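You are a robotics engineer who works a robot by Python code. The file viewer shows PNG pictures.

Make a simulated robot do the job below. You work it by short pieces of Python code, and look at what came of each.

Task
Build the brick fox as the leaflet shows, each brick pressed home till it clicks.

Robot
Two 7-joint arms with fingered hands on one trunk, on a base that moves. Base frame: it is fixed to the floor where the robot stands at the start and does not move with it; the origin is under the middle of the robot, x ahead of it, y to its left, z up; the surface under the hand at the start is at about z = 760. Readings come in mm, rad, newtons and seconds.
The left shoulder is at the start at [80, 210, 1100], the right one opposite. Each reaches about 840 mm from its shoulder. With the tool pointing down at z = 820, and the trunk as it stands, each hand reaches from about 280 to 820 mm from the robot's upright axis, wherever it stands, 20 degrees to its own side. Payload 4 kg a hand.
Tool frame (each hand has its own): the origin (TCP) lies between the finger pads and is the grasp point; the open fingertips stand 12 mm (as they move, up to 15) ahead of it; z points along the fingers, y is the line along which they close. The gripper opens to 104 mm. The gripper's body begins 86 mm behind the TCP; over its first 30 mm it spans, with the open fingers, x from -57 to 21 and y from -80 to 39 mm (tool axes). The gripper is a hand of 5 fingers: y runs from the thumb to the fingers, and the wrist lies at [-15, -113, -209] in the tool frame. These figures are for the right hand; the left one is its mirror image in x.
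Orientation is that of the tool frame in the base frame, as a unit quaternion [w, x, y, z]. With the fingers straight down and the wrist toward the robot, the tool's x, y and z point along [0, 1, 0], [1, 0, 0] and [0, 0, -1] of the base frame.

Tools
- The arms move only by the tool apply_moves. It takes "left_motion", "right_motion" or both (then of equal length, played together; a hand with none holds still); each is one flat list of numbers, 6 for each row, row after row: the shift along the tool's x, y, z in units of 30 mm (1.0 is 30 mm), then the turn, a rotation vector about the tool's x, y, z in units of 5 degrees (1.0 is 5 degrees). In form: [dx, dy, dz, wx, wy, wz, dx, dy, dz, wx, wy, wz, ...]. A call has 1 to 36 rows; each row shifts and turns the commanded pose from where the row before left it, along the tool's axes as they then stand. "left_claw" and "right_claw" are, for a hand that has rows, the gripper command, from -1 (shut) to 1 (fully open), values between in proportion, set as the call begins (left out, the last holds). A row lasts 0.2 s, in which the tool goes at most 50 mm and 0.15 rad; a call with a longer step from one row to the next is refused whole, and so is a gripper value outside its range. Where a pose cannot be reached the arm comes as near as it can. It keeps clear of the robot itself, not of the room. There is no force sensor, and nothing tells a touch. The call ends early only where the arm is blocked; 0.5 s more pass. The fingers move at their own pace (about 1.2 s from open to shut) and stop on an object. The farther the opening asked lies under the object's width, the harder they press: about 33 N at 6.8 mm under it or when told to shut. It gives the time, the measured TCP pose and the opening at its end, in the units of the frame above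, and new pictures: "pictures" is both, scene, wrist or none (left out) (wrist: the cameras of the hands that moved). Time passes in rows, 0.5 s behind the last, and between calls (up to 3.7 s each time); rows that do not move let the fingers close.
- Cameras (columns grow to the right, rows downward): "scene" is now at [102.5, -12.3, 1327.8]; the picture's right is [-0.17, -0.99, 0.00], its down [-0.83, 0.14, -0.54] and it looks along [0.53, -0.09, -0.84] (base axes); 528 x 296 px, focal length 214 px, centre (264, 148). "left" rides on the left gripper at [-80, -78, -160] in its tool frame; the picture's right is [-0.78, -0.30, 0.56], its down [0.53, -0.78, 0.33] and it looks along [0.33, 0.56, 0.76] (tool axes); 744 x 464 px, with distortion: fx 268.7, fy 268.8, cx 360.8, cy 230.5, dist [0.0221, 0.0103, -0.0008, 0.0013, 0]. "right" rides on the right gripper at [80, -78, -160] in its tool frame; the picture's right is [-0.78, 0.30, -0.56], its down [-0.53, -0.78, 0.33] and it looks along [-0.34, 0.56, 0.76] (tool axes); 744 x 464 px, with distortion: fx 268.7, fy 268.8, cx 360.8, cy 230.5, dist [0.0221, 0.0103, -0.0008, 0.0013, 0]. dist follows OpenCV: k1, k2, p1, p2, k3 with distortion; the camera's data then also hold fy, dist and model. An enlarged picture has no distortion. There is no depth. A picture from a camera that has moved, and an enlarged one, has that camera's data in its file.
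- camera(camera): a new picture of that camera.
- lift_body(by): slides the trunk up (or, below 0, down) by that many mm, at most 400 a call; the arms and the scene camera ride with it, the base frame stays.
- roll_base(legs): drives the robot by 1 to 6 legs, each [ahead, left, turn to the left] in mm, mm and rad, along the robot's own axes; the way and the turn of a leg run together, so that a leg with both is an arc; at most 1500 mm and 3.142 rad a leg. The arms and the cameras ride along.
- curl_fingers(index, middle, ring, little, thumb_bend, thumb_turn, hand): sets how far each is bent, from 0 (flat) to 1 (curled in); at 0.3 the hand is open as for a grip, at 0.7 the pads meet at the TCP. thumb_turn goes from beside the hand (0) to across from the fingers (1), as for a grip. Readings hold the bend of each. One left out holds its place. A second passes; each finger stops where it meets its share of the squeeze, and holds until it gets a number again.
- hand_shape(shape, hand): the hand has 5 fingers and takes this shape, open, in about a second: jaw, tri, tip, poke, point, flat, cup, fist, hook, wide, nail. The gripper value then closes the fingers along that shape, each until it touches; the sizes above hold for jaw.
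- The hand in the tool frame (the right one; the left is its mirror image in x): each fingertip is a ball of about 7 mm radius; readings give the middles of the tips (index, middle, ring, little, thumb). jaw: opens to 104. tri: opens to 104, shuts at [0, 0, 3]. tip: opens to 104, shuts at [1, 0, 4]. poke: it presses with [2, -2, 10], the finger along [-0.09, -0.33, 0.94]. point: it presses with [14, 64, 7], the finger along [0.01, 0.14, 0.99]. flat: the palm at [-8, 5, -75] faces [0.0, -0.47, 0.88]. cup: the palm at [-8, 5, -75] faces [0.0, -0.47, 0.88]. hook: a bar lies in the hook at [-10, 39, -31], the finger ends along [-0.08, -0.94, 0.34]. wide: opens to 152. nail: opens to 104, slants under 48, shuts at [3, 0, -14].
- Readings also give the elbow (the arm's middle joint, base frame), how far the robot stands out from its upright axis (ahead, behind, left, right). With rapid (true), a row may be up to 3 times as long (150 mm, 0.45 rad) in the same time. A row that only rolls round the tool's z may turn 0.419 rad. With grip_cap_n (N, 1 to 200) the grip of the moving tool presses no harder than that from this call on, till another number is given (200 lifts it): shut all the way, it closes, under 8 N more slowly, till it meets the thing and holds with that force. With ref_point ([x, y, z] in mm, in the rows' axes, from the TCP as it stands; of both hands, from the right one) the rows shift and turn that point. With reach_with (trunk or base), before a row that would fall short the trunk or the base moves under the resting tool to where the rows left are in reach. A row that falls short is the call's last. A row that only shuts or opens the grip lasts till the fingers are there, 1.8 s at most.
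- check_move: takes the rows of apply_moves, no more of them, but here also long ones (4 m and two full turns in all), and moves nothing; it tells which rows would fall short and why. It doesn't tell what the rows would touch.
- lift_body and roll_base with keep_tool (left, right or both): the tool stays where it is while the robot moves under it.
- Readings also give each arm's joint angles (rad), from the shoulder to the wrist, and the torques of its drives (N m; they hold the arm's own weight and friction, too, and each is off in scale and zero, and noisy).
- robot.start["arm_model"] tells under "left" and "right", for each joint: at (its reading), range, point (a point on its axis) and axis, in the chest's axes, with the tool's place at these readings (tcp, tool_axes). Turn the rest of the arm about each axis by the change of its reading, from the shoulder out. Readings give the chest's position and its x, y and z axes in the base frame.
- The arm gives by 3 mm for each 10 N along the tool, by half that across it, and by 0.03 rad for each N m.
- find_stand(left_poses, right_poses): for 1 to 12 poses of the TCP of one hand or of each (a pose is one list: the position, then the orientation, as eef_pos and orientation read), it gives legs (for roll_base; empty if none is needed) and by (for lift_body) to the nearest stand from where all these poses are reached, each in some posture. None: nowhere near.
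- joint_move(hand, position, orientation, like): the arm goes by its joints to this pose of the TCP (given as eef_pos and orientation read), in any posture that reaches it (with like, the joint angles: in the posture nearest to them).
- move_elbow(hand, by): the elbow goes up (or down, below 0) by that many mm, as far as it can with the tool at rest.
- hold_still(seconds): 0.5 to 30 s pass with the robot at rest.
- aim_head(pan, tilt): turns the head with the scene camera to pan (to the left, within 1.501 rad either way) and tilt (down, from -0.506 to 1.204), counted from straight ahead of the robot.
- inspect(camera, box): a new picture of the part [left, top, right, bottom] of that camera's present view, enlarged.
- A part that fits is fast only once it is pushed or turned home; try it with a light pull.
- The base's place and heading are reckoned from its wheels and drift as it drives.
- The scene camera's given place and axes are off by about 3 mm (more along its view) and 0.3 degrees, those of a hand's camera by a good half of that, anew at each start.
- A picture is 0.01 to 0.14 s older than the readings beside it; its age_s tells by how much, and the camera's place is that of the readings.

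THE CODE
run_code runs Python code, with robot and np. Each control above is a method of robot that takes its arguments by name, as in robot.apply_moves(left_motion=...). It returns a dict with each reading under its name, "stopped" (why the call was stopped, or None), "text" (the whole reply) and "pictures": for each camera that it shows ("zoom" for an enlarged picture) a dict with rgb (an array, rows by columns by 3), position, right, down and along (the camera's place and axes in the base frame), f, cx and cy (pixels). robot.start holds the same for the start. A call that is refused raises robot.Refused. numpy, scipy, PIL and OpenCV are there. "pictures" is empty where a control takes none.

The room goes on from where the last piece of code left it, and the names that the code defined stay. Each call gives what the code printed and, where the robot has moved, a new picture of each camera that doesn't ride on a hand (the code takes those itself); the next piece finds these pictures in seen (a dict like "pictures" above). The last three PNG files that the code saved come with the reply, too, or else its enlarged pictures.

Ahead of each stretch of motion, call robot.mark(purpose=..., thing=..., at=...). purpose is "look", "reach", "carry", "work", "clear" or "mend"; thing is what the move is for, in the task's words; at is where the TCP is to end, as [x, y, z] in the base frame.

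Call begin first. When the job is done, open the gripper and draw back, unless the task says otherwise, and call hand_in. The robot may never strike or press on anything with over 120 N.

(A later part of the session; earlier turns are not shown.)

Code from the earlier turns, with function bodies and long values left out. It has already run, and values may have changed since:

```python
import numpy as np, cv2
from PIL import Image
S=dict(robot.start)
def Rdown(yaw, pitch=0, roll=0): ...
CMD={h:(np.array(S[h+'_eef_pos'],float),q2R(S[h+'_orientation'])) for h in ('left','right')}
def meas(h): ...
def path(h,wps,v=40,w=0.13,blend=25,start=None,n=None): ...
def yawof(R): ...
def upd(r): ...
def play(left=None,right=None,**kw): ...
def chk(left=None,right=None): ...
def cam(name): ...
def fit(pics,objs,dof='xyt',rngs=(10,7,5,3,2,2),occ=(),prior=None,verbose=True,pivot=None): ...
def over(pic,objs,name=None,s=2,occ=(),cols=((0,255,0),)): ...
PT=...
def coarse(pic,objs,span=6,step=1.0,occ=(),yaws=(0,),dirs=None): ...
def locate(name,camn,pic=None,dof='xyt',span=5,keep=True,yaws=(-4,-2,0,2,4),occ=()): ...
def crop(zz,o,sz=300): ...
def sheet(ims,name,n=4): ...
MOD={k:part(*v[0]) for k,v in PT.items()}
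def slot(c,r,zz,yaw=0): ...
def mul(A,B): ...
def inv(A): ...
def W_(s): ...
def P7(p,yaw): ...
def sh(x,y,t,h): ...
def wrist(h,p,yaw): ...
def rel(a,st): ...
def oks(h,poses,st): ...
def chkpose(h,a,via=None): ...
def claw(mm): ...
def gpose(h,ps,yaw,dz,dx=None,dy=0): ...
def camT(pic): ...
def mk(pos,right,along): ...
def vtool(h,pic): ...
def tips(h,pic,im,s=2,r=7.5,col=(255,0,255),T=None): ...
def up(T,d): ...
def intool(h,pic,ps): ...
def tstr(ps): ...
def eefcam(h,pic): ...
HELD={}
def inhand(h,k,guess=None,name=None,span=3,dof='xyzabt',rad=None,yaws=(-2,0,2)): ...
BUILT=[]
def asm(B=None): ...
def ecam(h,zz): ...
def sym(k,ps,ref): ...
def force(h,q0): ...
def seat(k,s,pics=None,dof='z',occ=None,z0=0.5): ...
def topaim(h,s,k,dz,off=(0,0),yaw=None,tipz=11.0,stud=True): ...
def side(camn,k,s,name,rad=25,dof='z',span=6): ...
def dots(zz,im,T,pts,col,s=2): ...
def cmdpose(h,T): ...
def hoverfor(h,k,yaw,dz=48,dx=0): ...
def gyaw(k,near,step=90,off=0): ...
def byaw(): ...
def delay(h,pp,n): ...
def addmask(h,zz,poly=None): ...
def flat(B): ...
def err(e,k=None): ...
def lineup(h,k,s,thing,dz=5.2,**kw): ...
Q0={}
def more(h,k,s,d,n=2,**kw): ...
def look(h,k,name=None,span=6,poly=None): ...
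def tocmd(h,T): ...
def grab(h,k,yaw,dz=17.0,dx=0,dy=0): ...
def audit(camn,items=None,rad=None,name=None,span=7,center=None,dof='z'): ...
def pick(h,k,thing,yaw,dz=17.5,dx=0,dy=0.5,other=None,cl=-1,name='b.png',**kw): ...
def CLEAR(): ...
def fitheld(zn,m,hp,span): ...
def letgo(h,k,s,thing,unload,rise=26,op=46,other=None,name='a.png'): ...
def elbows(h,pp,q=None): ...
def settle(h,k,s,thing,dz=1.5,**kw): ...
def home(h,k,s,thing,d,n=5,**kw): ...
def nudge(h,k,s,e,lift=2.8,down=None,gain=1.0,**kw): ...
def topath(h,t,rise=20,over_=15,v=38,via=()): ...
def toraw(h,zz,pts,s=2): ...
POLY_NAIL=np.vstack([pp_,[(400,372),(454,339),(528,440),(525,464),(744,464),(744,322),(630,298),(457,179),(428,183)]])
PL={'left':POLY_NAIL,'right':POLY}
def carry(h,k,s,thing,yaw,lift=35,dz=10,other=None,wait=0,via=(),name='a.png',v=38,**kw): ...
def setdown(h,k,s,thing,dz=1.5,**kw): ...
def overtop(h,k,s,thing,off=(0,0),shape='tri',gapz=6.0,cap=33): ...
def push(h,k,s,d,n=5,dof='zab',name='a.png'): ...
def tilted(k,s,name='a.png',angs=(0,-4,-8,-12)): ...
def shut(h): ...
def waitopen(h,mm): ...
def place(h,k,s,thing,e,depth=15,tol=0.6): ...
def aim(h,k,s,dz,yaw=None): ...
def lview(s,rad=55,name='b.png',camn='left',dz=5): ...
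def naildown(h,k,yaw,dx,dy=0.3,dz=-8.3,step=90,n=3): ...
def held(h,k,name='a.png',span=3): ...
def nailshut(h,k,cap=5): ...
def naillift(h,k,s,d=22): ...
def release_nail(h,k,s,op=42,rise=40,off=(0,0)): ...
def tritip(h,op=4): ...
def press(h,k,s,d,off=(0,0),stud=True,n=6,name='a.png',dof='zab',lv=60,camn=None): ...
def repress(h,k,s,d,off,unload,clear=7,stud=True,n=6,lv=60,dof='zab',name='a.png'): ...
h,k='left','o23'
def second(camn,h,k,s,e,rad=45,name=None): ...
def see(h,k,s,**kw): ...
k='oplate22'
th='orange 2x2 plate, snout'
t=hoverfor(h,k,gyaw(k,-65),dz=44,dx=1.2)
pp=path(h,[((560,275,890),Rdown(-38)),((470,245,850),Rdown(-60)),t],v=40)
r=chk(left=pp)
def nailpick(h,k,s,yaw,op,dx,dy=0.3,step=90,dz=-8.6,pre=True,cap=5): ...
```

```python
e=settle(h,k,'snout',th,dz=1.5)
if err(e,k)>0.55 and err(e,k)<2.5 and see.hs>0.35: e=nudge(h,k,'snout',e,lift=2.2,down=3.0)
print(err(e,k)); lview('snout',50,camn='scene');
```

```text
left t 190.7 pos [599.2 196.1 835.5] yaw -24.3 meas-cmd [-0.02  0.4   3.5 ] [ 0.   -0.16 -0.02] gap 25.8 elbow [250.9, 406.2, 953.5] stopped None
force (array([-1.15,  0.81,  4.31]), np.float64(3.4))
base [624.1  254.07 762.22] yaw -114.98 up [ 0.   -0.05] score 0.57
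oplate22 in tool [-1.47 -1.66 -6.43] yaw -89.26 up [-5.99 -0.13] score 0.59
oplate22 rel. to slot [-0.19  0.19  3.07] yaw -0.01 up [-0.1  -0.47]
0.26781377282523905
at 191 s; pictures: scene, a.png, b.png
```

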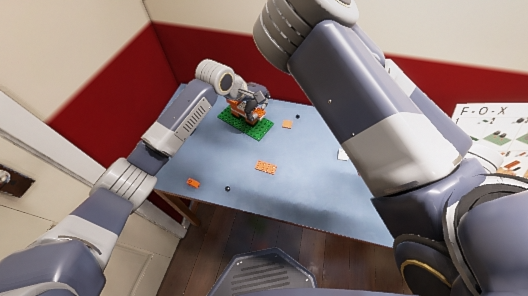

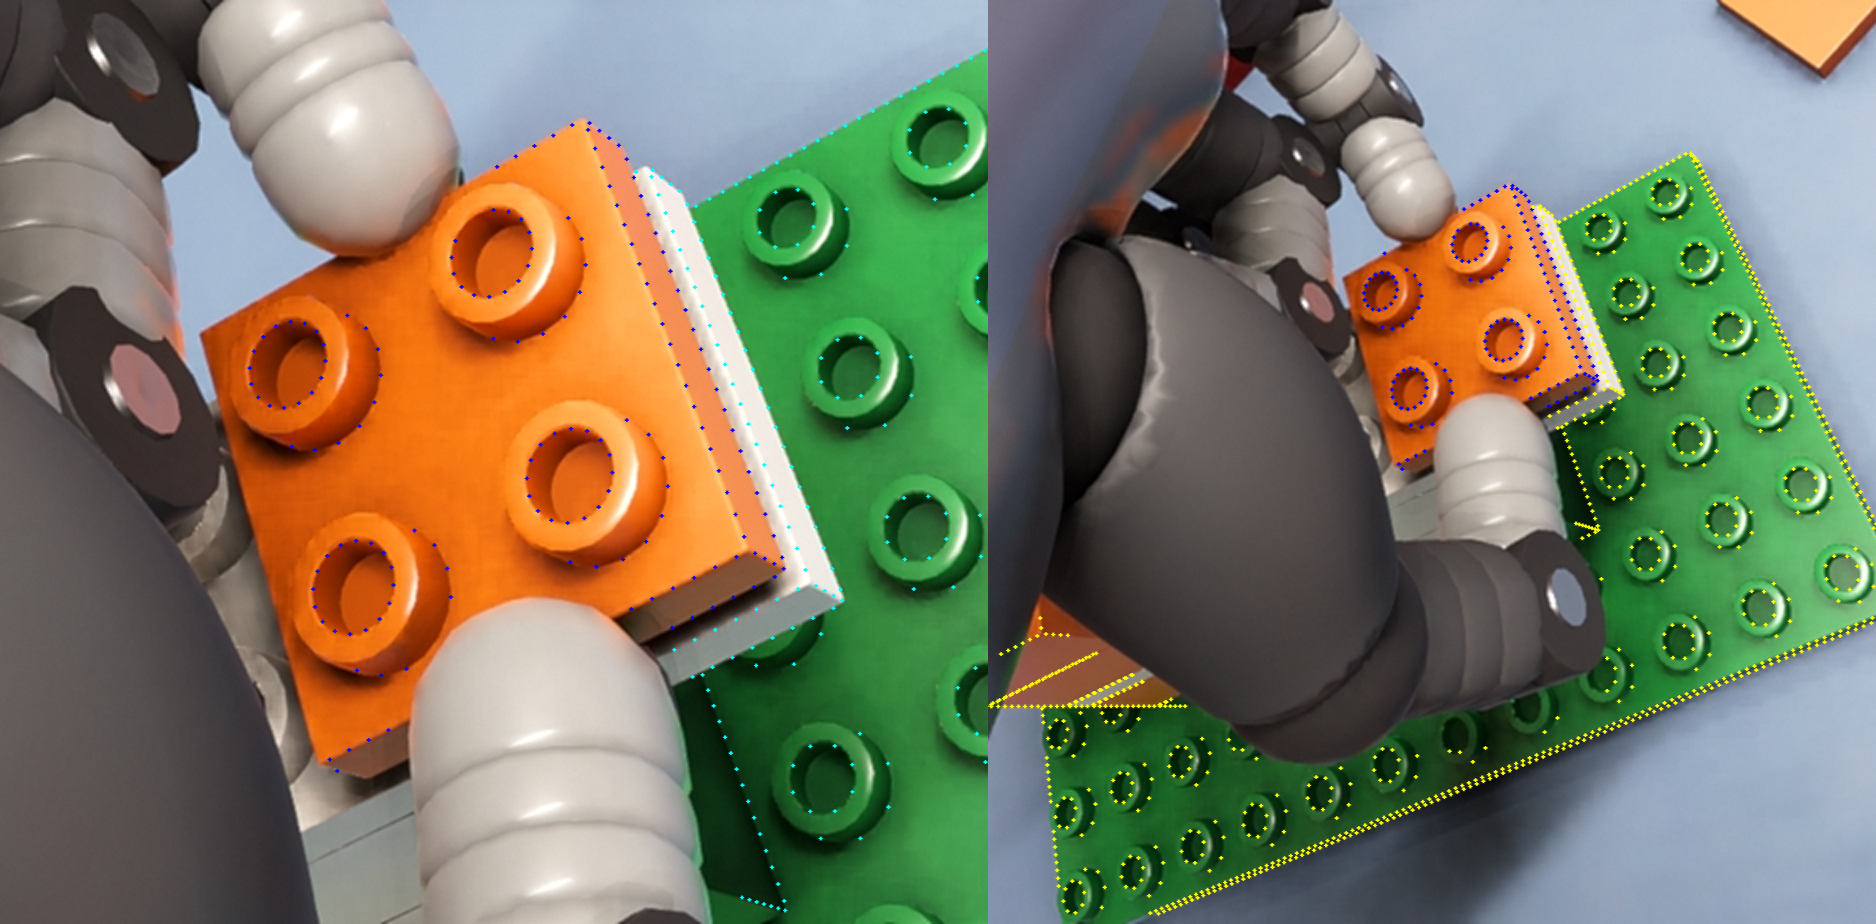

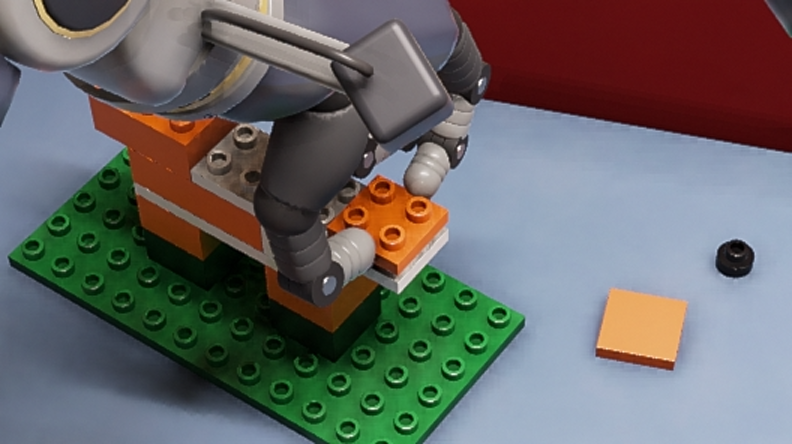

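```python
def nailtop(h,k,s,op,off=(0,0),gap=4,stud=True,clear=8,yaw=None):
    """let go of a started part and close the pinch over it"""
    c=CMD[h]; yaw=yawof(meas(h)[1]) if yaw is None else yaw; px=-2.5 if h=='left' else 2.5
    t=topaim(h,s,k,clear,off,yaw=yaw,tipz=-7,stud=stud); t=(t[0]-Rdown(yaw)@[px,0,0]-[0,0,max(0,meas(h)[0][2]-c[0][2]-1)*0],t[1])
    t=(t[0]+[0,0,min(3,max(0,meas(h)[0][2]-c[0][2]-0.5))],t[1])
    robot.mark(purpose='work',thing=th,at=[float(x) for x in up(t,-clear)[0]])
    play(**{h:[up(c,1.5),up(c,2.5)]+path(h,[(np.r_[c[0][:2],t[0][2]-5],c[1]),t],start=up(c,2.5),n=3,blend=4),h+'_claw':claw(op)},grip_cap_n=200); print(S[h+'_fingertips'][0],S[h+'_fingertips'][4])
    see(h,k,s,held=False,span=3); e=seat(k,s,dof='zab')
    return e
def nailclose(h,gap=4):
    play(**{h:[CMD[h]],h+'_claw':claw(gap)}); f=np.array(S[h+'_fingertips']); print(f[0],f[4]); Q0[h]=np.array(S[h+'_joint torques']); return f[0,1]<gap/2+10 and f[4,1]>-gap/2-10
e=nailtop(h,k,'snout',40)
if 1.5<e[0][2]<4.4 and fit.score>0.4: print(nailclose(h))
lview('snout',50,camn='scene');
```

```text
left t 192.2 pos [600.3 197.6 850. ] yaw -24.2 meas-cmd [ 2.17 -0.27 -0.07] [ 0.   -0.16 -0.02] gap 42.1 elbow [256.5, 407.3, 962.7] stopped None
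[-0.5, 28.1, -13.6] [-1.5, -27.2, -15.5]
base [625.2  252.86 760.78] yaw -115.01 up [-0.01 -0.06] score 0.56
seat oplate22 [-0.   -0.    3.28] yaw -0.00 up [-0. -0.] score 0.41
seat oplate22 [-0.   -0.    3.21] yaw -0.00 up [-0.66 -0.36] score 0.62
left t 194.4 pos [600.3 197.6 850. ] yaw -24.2 meas-cmd [ 2.17 -0.27 -0.07] [-0.06 -0.06 -0.02] gap 3.5 elbow [256.5, 407.3, 962.7] stopped None
[ -4.    9.2 -13.1] [ -1.9  -9.2 -14.7]
True
at 194 s; pictures: scene, a.png, b.png
```

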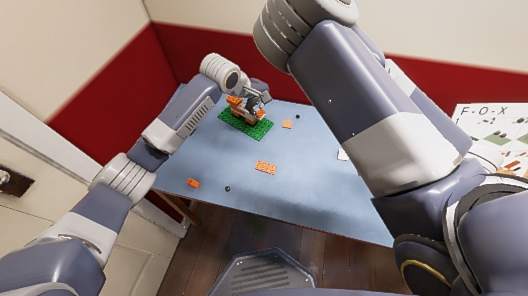

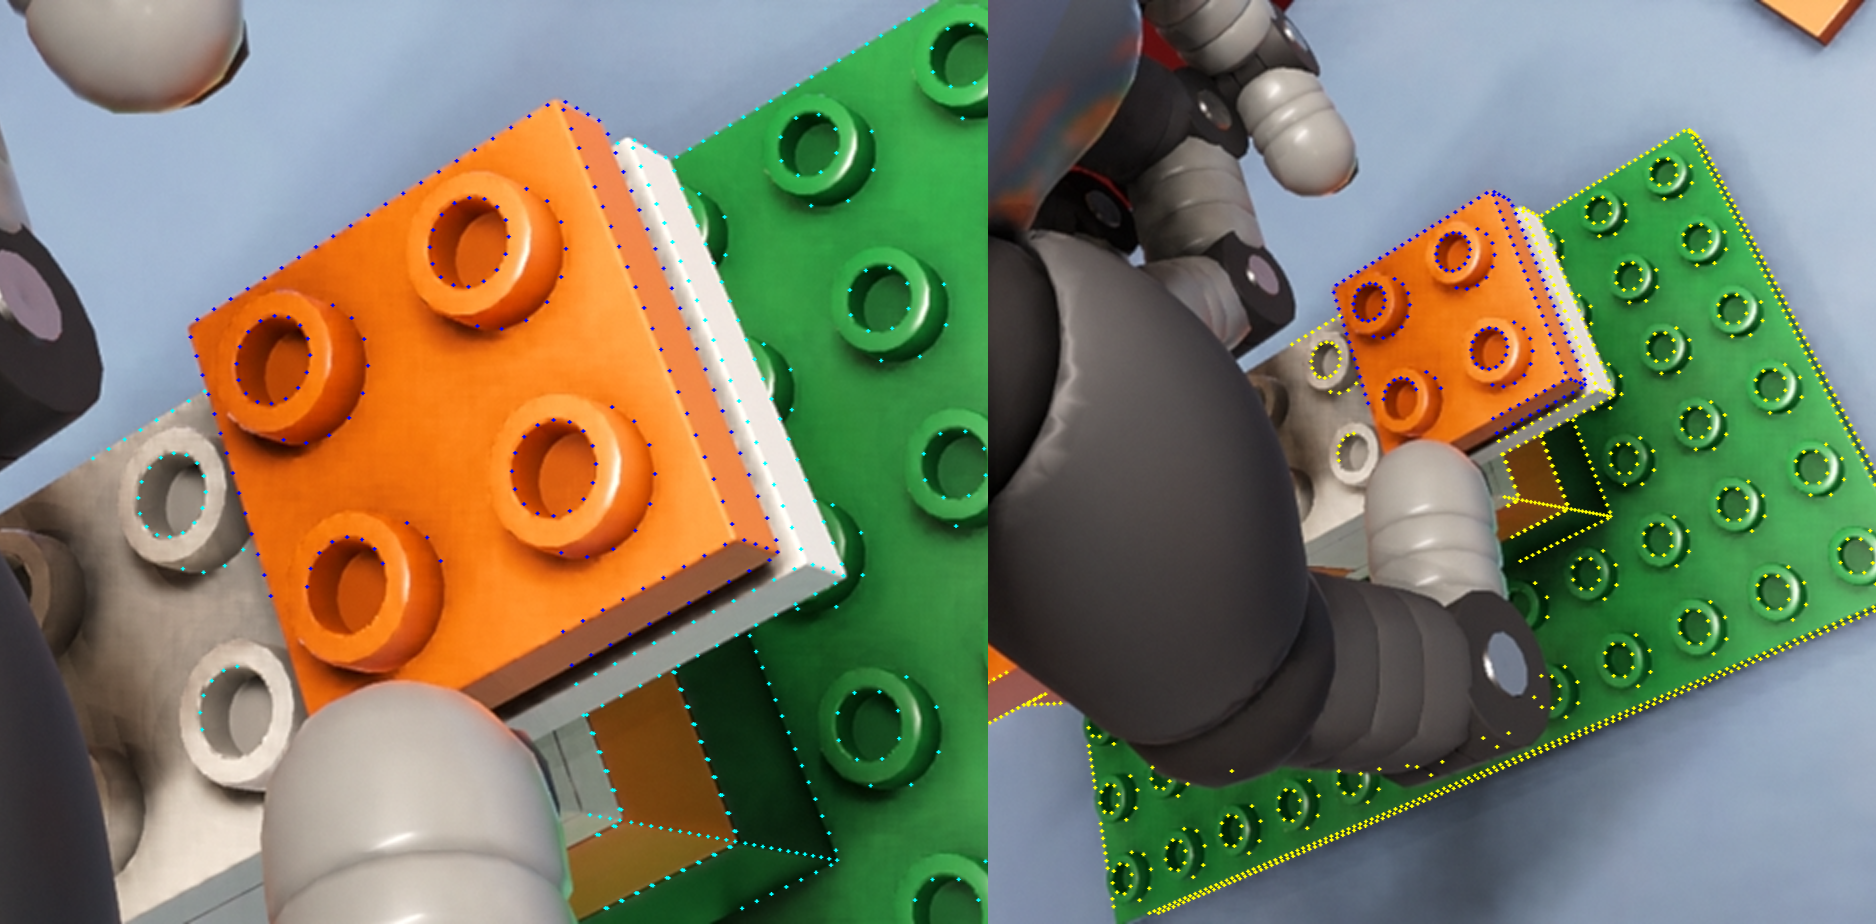

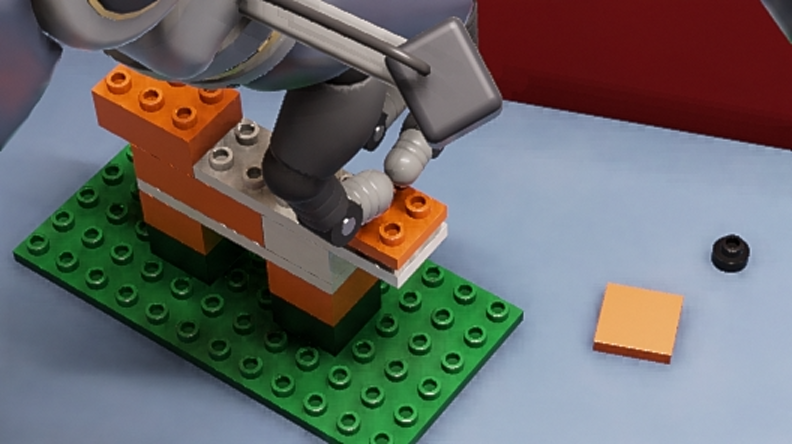

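```python
def nailpress(h,k,s,d,off=(0,0),stud=True,n=5,lv=45,dof='zab'):
    f=np.array(S[h+'_fingertips']); mid=(f[0]+f[4])/2; yaw=yawof(meas(h)[1])
    t0=topaim(h,s,k,4.5,off,yaw=yaw,tipz=-7,stud=stud); t0=(t0[0]-Rdown(yaw)@[mid[0],mid[1],0],t0[1]); t=up(t0,-4.5-d)
    robot.mark(purpose='work',thing=th,at=[float(x) for x in up(t0,-4.5)[0]])
    play(**{h:[t0]+path(h,[t],start=t0,n=n)}); print('force',force(h,Q0[h]),S[h+'_fingertips'][0],S[h+'_fingertips'][4])
    see(h,k,s,span=4,held=False,poly=POLY_NSHUT); e=seat(k,s,dof=dof); side('scene',k,s,'b.png',rad=30,dof=dof); return e
POLY_NSHUT=POLY_NAIL
e=nailpress(h,k,'snout',12)
Image.fromarray(cam('left')['rgb']).resize((1488,928)).save('c.png')
```

```text
left t 196.1 pos [601.4 196.8 837.4] yaw -24.2 meas-cmd [ 4.24 -0.93  8.21] [-0.57 -0.53 -0.02] gap 5.4 elbow [254.6, 410.7, 960.9] stopped None
force (array([ 3.19, -2.18, 12.59]), np.float64(15.1)) [-3.7, 5.9, -18.6] [-2.5, -5.3, -18.2]
base [624.25 254.49 761.02] yaw -115.14 up [0.11 0.08] score 0.54
seat oplate22 [ 0.   -0.    0.03] yaw 0.00 up [ 0. -0.] score 0.16
seat oplate22 [ 0.   -0.    1.44] yaw -0.00 up [5.35 0.23] score 0.30
scene base [626.45 256.47 756.79] yaw -115.02 up [0. 0.] 0.52
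seat oplate22 [0.   0.   1.31] yaw -0.02 up [5.81 0.48] score 0.39
at 196 s; pictures: scene, a.png, b.png, c.png
```

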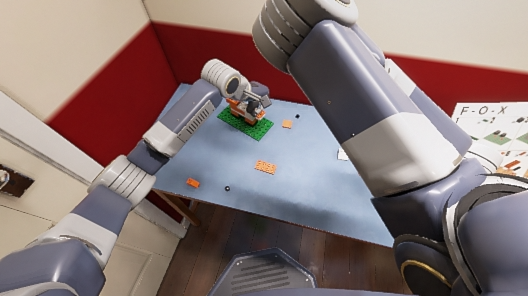

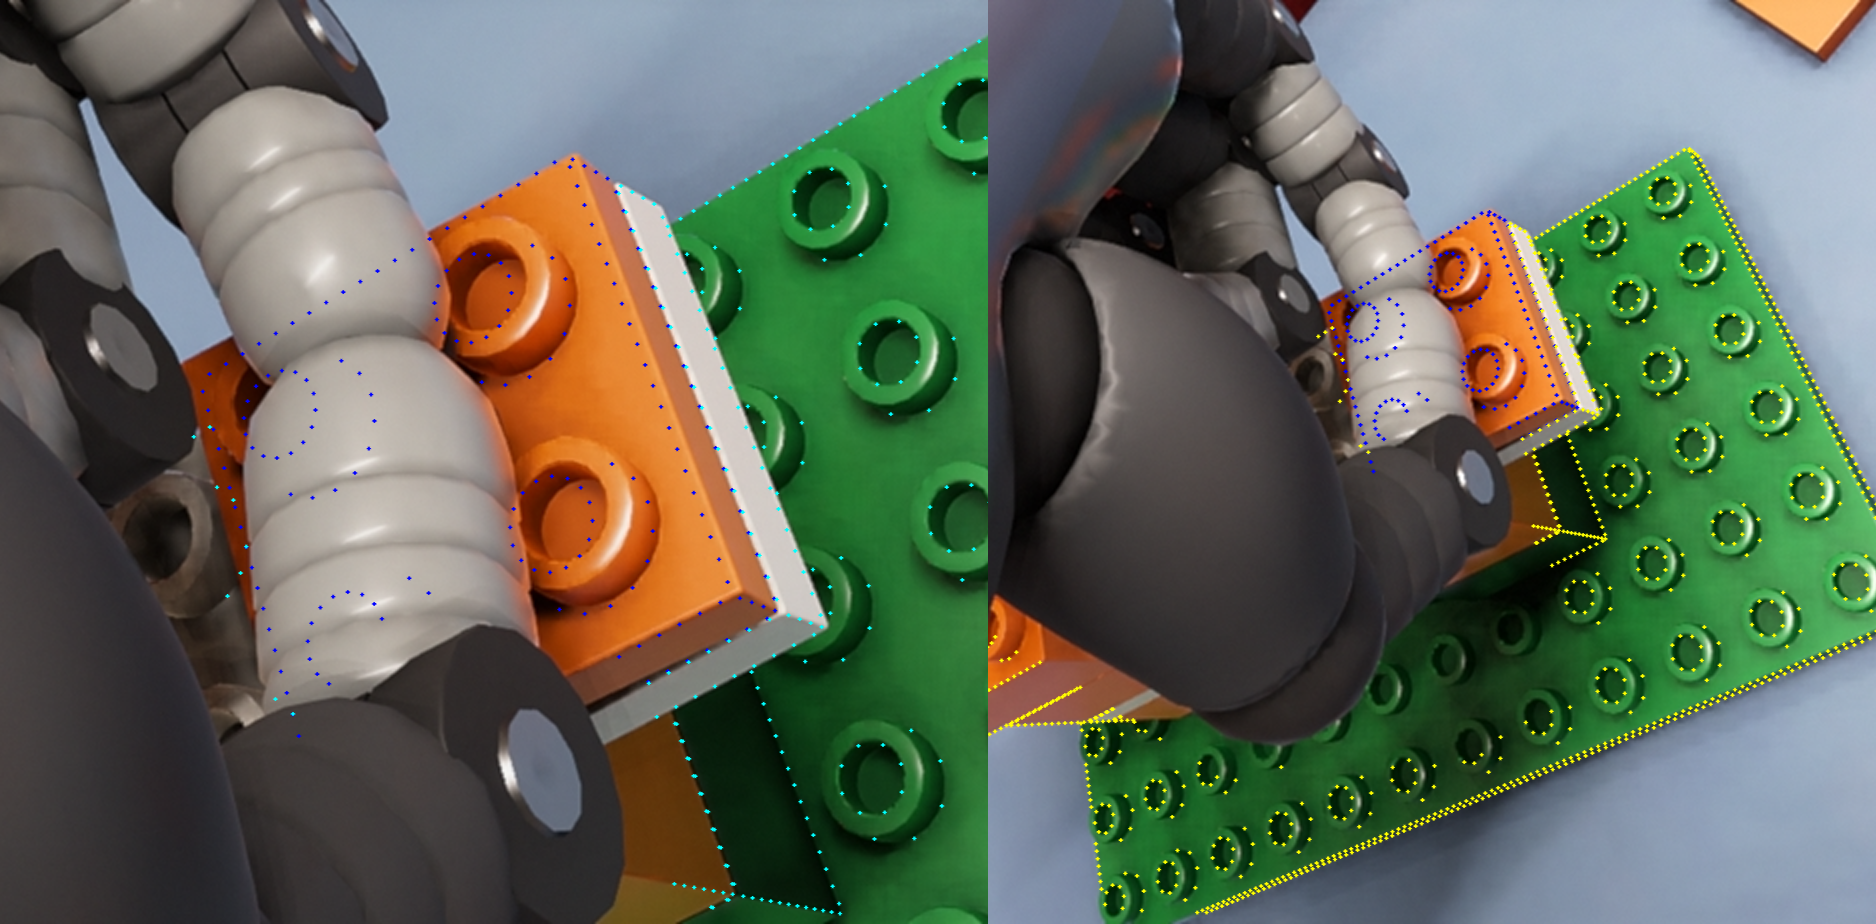

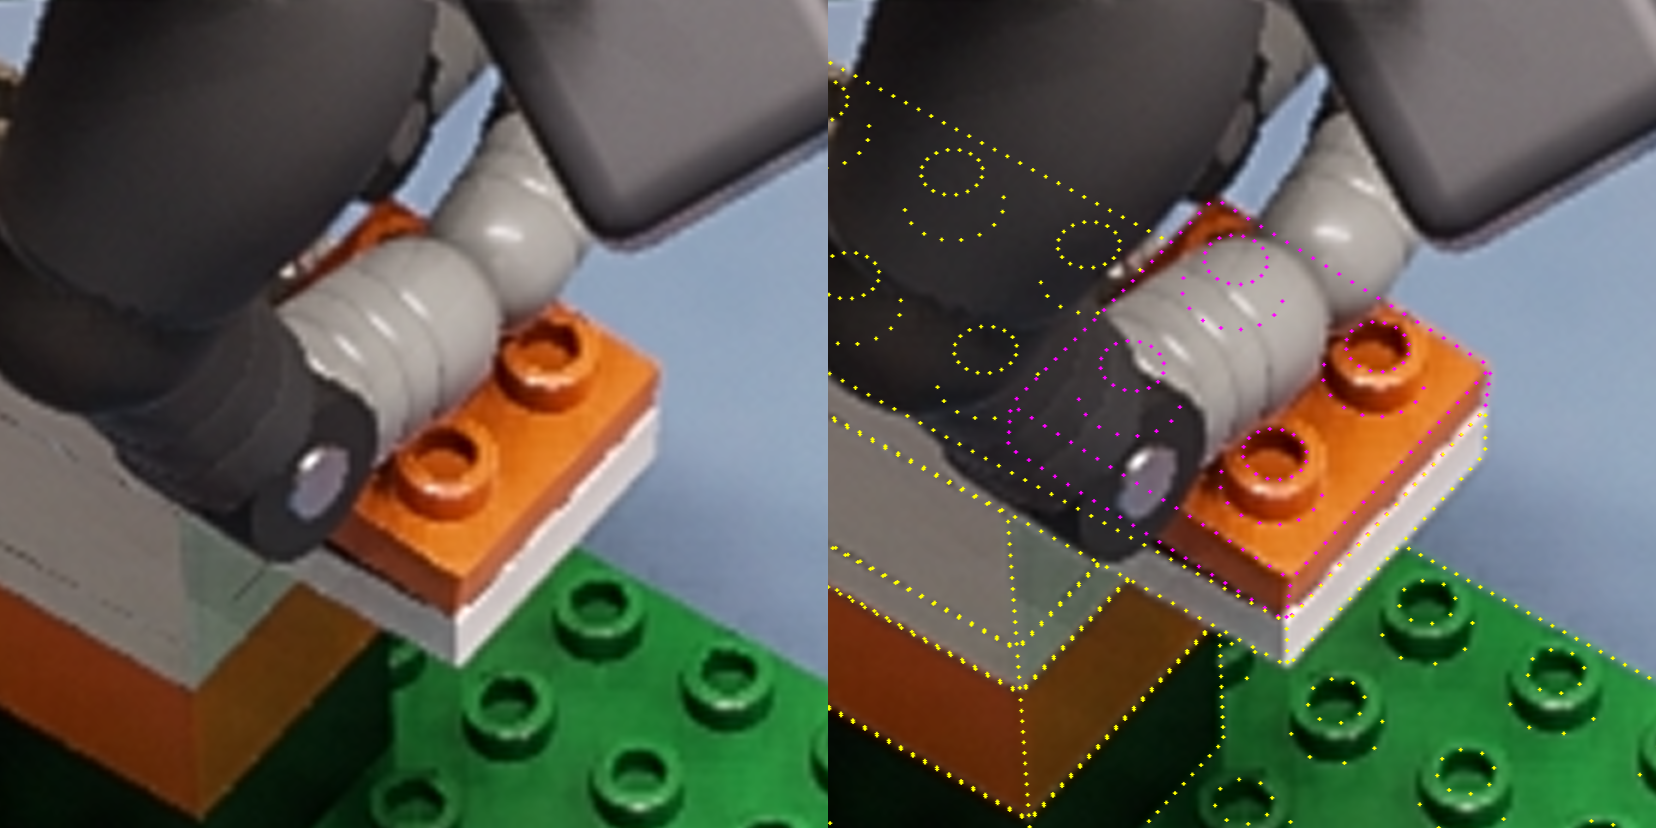

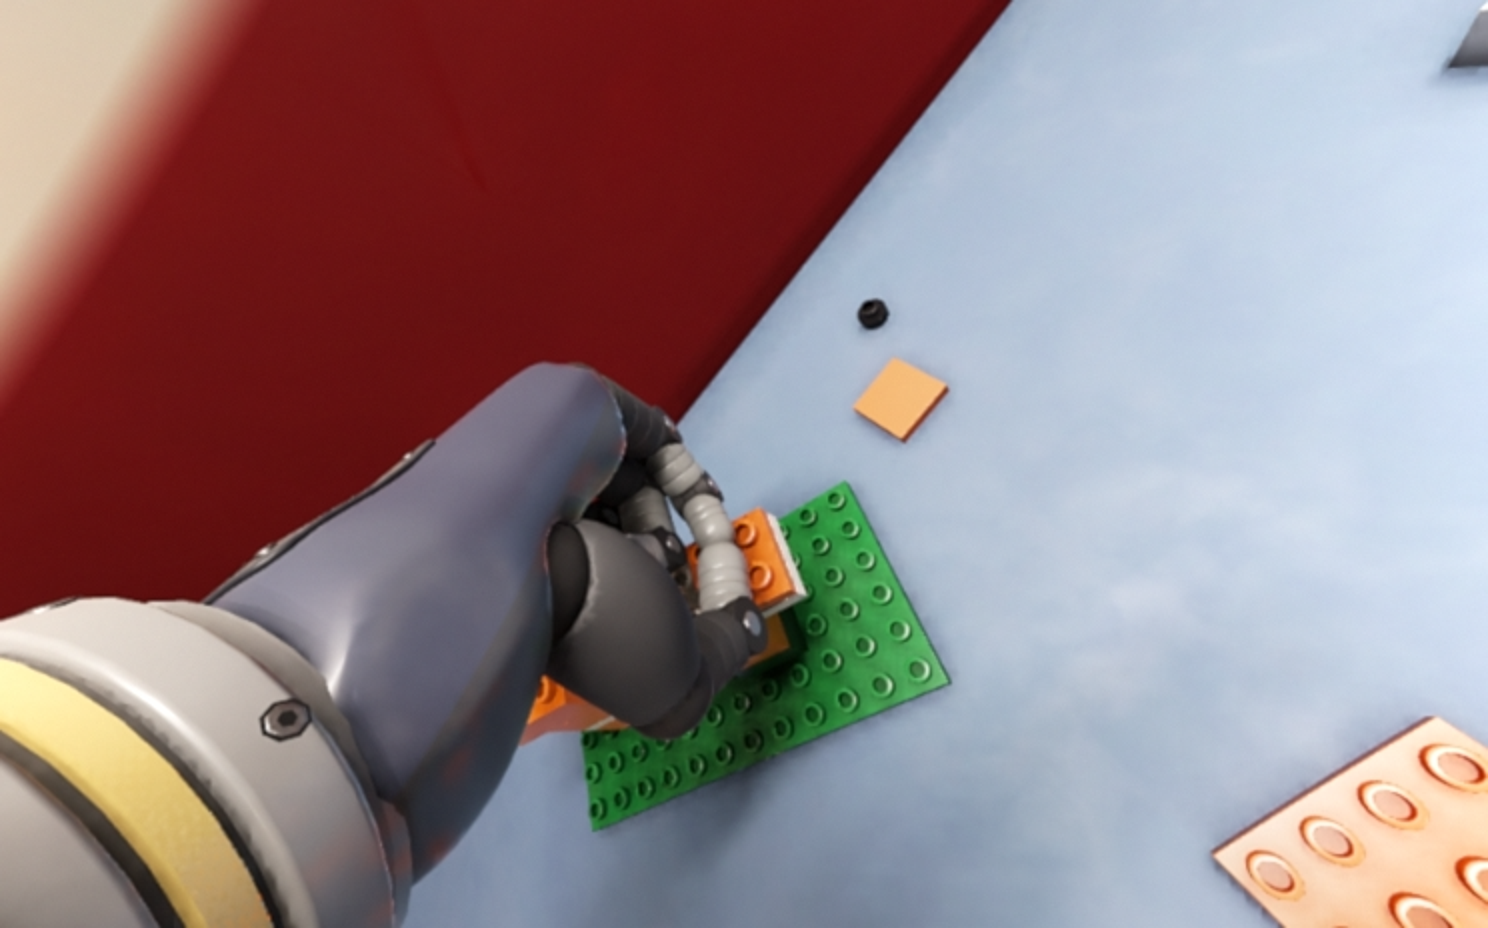

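```python
P=np.array([(560,360),(612,374),(682,426),(724,488),(738,545),(752,598),(768,618),(768,662),(722,704),(692,738),(640,734),(545,700),(420,880),(410,928),(0,928),(0,600),(200,596),(430,436)],float)/2
P[:,0]=2*360.8-P[:,0]; POLY_NSHUT=P
def nailmore(h,k,s,d,shift=(0,0),n=3,dof='zab'):
    c=CMD[h]; t=(c[0]+PT['base'][1][1]@[shift[0],shift[1],-d],c[1]); play(**{h:path(h,[t],n=n)}); print('force',force(h,Q0[h]),S[h+'_fingertips'][0],S[h+'_fingertips'][4])
    see(h,k,s,span=4,held=False,poly=POLY_NSHUT); e=seat(k,s,dof=dof); side('scene',k,s,'b.png',rad=30,dof=dof); return e
e=nailmore(h,k,'snout',5,(-1.5,0))
```

```text
left t 197.2 pos [602.2 198.  836.5] yaw -24.2 meas-cmd [ 4.41 -1.08 12.31] [-0.74 -0.91  0.04] gap 5.2 elbow [253.5, 406.1, 954.5] stopped None
force (array([ 3.03, -1.72, 17.83]), np.float64(20.1)) [-4.4, 5.7, -17.6] [-4.4, -5.6, -18.7]
base [624.67 254.7  761.44] yaw -115.13 up [-0.05 -0.04] score 0.57
seat oplate22 [ 0.   -0.   -0.51] yaw -0.00 up [-0. -0.] score 0.46
seat oplate22 [ 0.   -0.   -0.13] yaw 0.00 up [ 1.   -0.14] score 0.53
scene base [626.28 256.51 756.89] yaw -115.05 up [0. 0.] 0.51
seat oplate22 [ 0.    0.   -0.26] yaw -0.00 up [0.68 0.21] score 0.36
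at 197 s; pictures: scene, a.png, b.png
```

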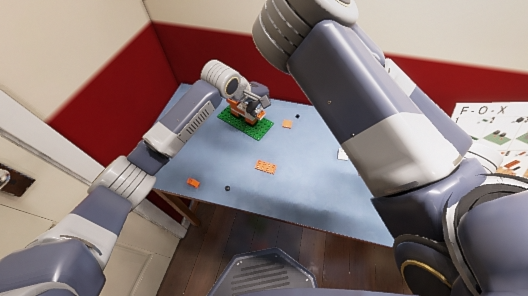

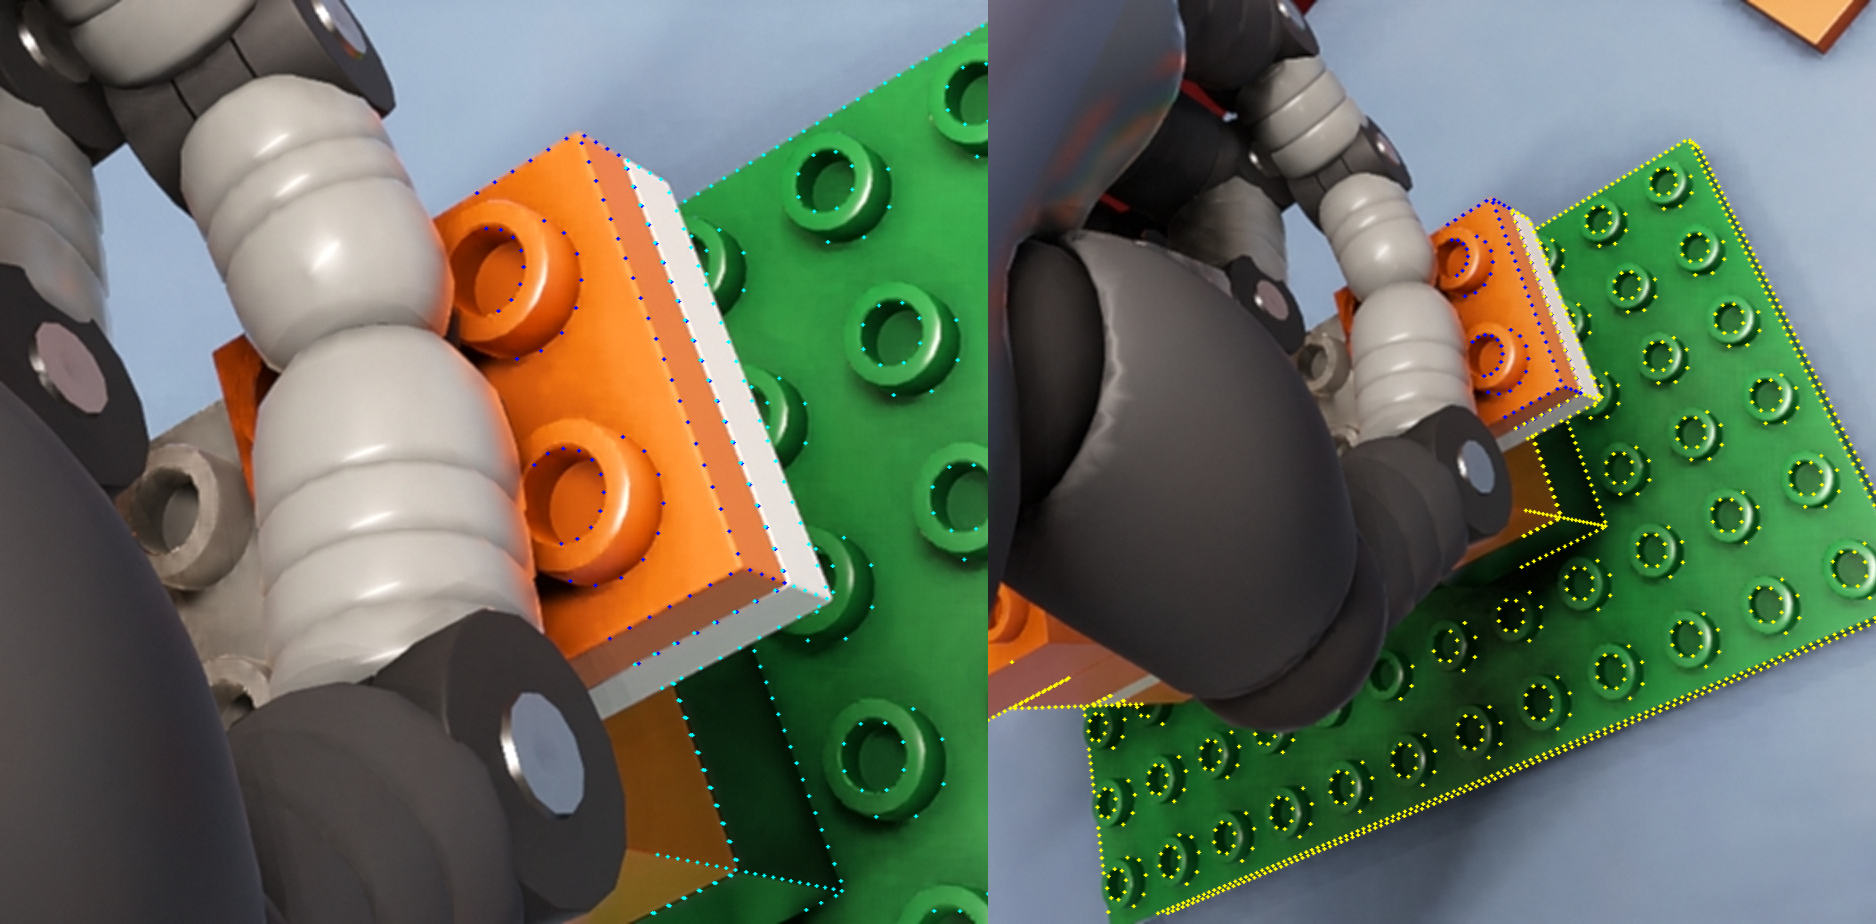

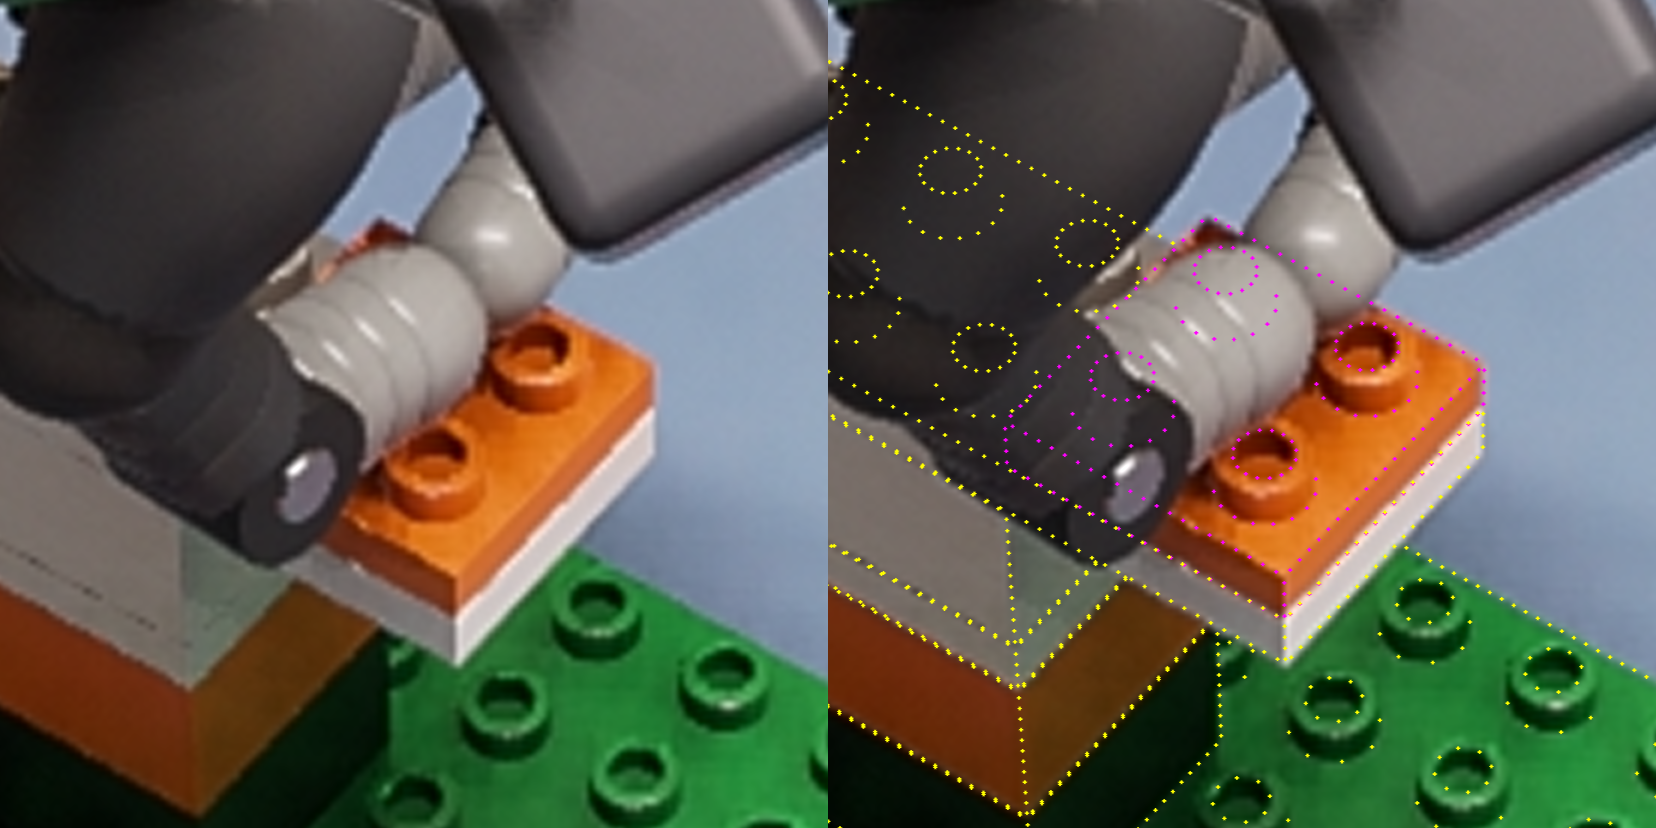

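```python
BUILT.append(('oplate22','snout'))
c=CMD[h]; robot.mark(purpose='clear',thing=th,at=[float(x) for x in up(c,44)[0]])
play(left=path(h,[up(c,44)],n=3)); see(h,k,'snout',held=False,span=3,poly=POLY_NSHUT); seat(k,'snout',dof='zab'); side('scene',k,'snout','b.png',rad=30,dof='zab')
k='otile'; th='orange 2x2 tile, back'; look(h,k)
t=hoverfor(h,k,gyaw(k,-3),dz=22,dx=2.0); print(t[0],gyaw(k,-3))
pp=path(h,[(np.r_[t[0][:2]+[-2,4],862],t[1]),t],v=34,blend=20); r=chk(left=pp)
```

```text
left t 198.3 pos [598.2 198.7 869.7] yaw -24.2 meas-cmd [ 0.41 -0.38  1.51] [-0.18  0.13 -0.02] gap 4.7 elbow [263.3, 412.0, 971.1] stopped None
base [623.18 253.97 762.59] yaw -115.43 up [-0.   -0.02] score 0.57
seat oplate22 [ 0.    0.   -0.06] yaw 0.00 up [0. 0.] score 0.59
seat oplate22 [ 0.    0.   -0.06] yaw -0.00 up [0.04 0.07] score 0.59
scene base [625.77 256.97 756.71] yaw -115.26 up [0. 0.] 0.56
seat oplate22 [ 0.    0.   -0.18] yaw -0.00 up [0.13 0.19] score 0.59
left otile [631.23  99.61 762.34] yaw 86.87 up [0. 0.] moved 1.0 score 0.78
[631.34 101.6  784.34] -3.1293323823870054
every row is in reach
left fingertips at the last pose, as now bent (base frame): [[642.0, 97.0, 798.0], [629.0, 110.0, 835.0], [626.0, 127.0, 843.0], [626.0, 138.0, 849.0], [622.0, 99.0, 800.0]]
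at 198 s; pictures: scene, a.png, b.png
```

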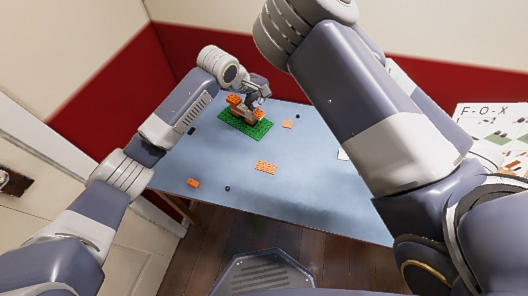

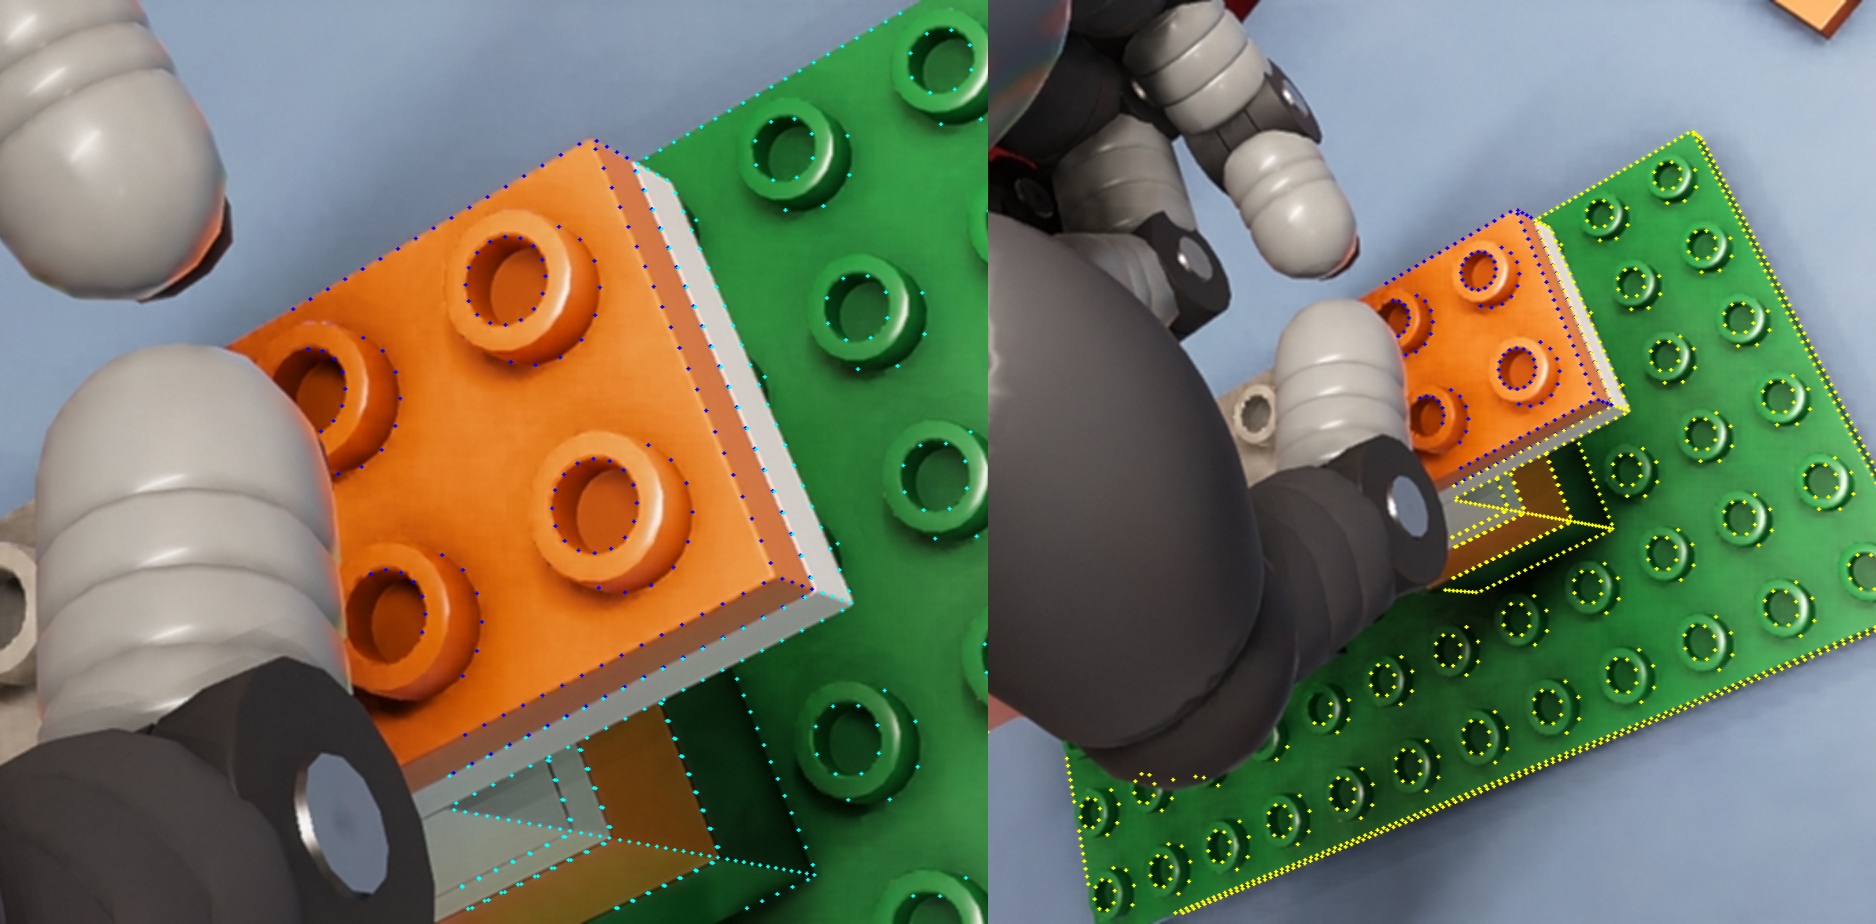

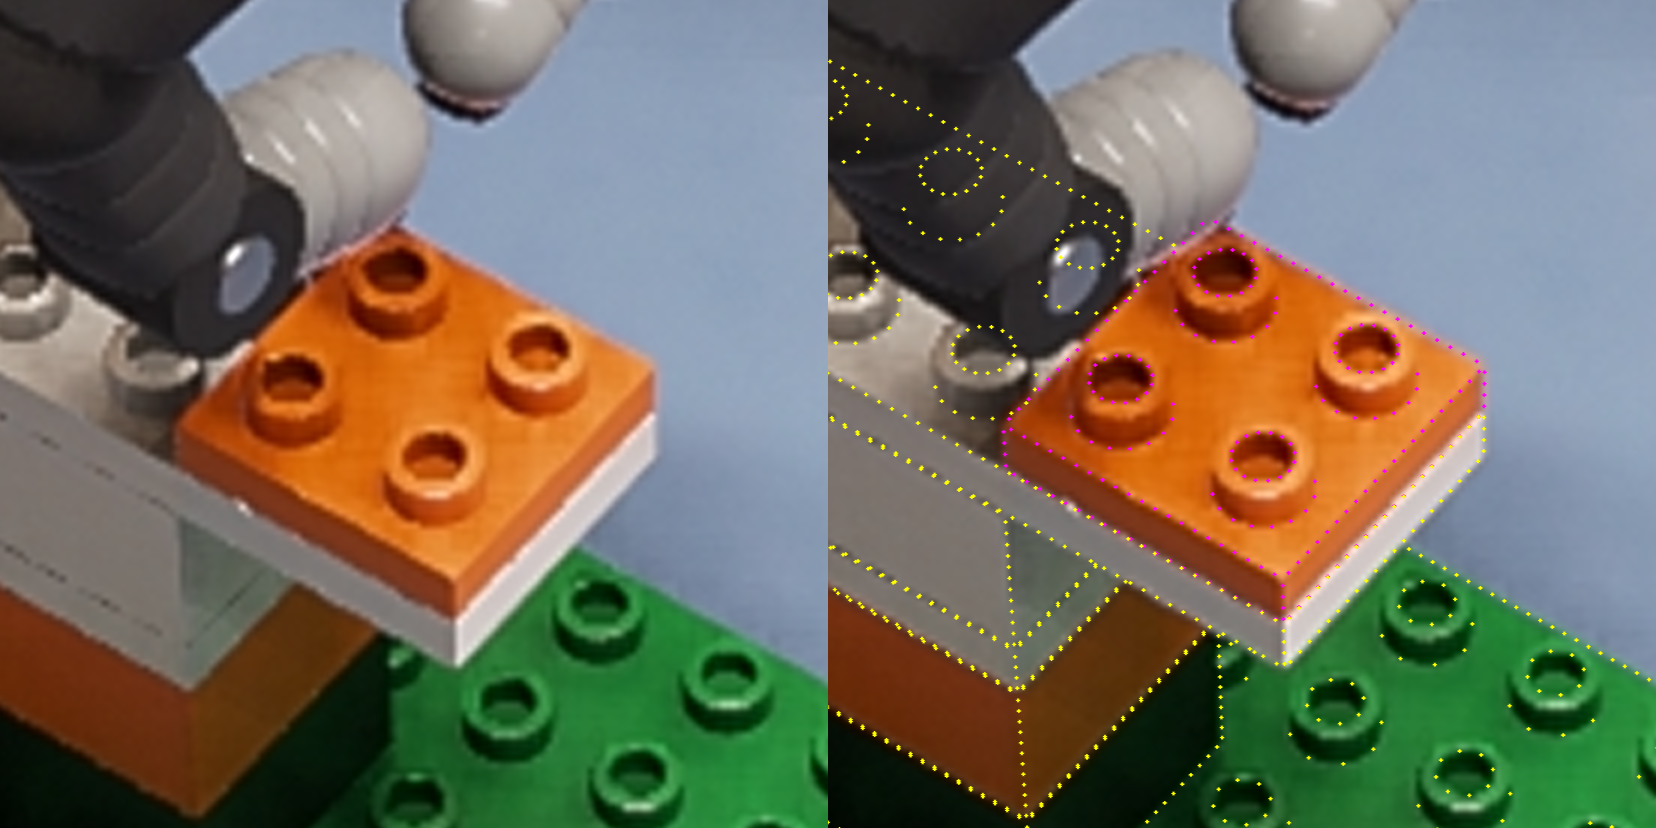

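```python
robot.mark(purpose='reach',thing=th,at=[float(x) for x in up(t,-30)[0]])
play(left=pp,left_claw=claw(42)); print(S['left_fingertips']); 
if waitopen(h,42): print(nailpick(h,k,'back',-3,42,2.0,pre=False))
lview('snout',70,camn='scene',dz=-40);
```

```text
left t 200.3 pos [632.4 102.5 784.2] yaw -3.6 meas-cmd [ 1.06  0.9  -0.14] [ 0.08 -0.08 -0.44] gap 41.1 elbow [291.8, 319.9, 972.0] stopped None
[[-1.6, 28.8, -12.5], [7.6, -4.0, -48.1], [25.6, -7.1, -55.1], [36.3, -7.8, -62.2], [-0.9, -28.8, -14.7]]
left otile [631.63 100.04 760.92] yaw 86.87 up [0. 0.] moved 0.6 score 0.84
left t 201.3 pos [632.4 100.2 753.8] yaw -2.9 meas-cmd [ 1.42 -0.92  1.45] [ 0.08 -0.08 -0.23] gap 41.1 elbow [284.5, 313.0, 970.1] stopped None
(array([-1.14,  0.89,  2.97]), np.float64(1.9)) [-0.9, 26.7, -14.3] [-0.9, -28.8, -14.7]
left otile [631.72  99.04 761.2 ] yaw 86.94 up [0. 0.] moved 1.0 score 0.78
 before closing [-1.19 -0.62 -7.4 ] yaw 0.15 up [0. 0.]
left t 202.0 pos [632.   99.8 753.6] yaw -2.9 meas-cmd [ 1.02 -1.32  1.25] [ 0.08  0.08 -0.23] gap 30.3 elbow [284.5, 313.0, 970.1] stopped None
[-1.7, 20.1, -14.2] [-2.1, -24.1, -15.6]
otile in tool [-1.01 -2.57 -8.21] yaw 0.39 up [-0.46  0.32] z 761.8 score 0.82
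left t 203.4 pos [632.5 100.7 774.4] yaw -2.9 meas-cmd [ 1.52 -0.42  0.05] [ 0.08  0.08 -0.23] gap 25.9 elbow [289.9, 316.4, 971.4] stopped None
[-2.1, 20.7, -13.3] [-2.6, -22.4, -14.8]
otile in tool [-1.16 -2.04 -7.34] yaw 0.18 up [-4.13  0.16] z 781.7 score 0.79
True
at 203 s; pictures: scene, a.png, b.png
```

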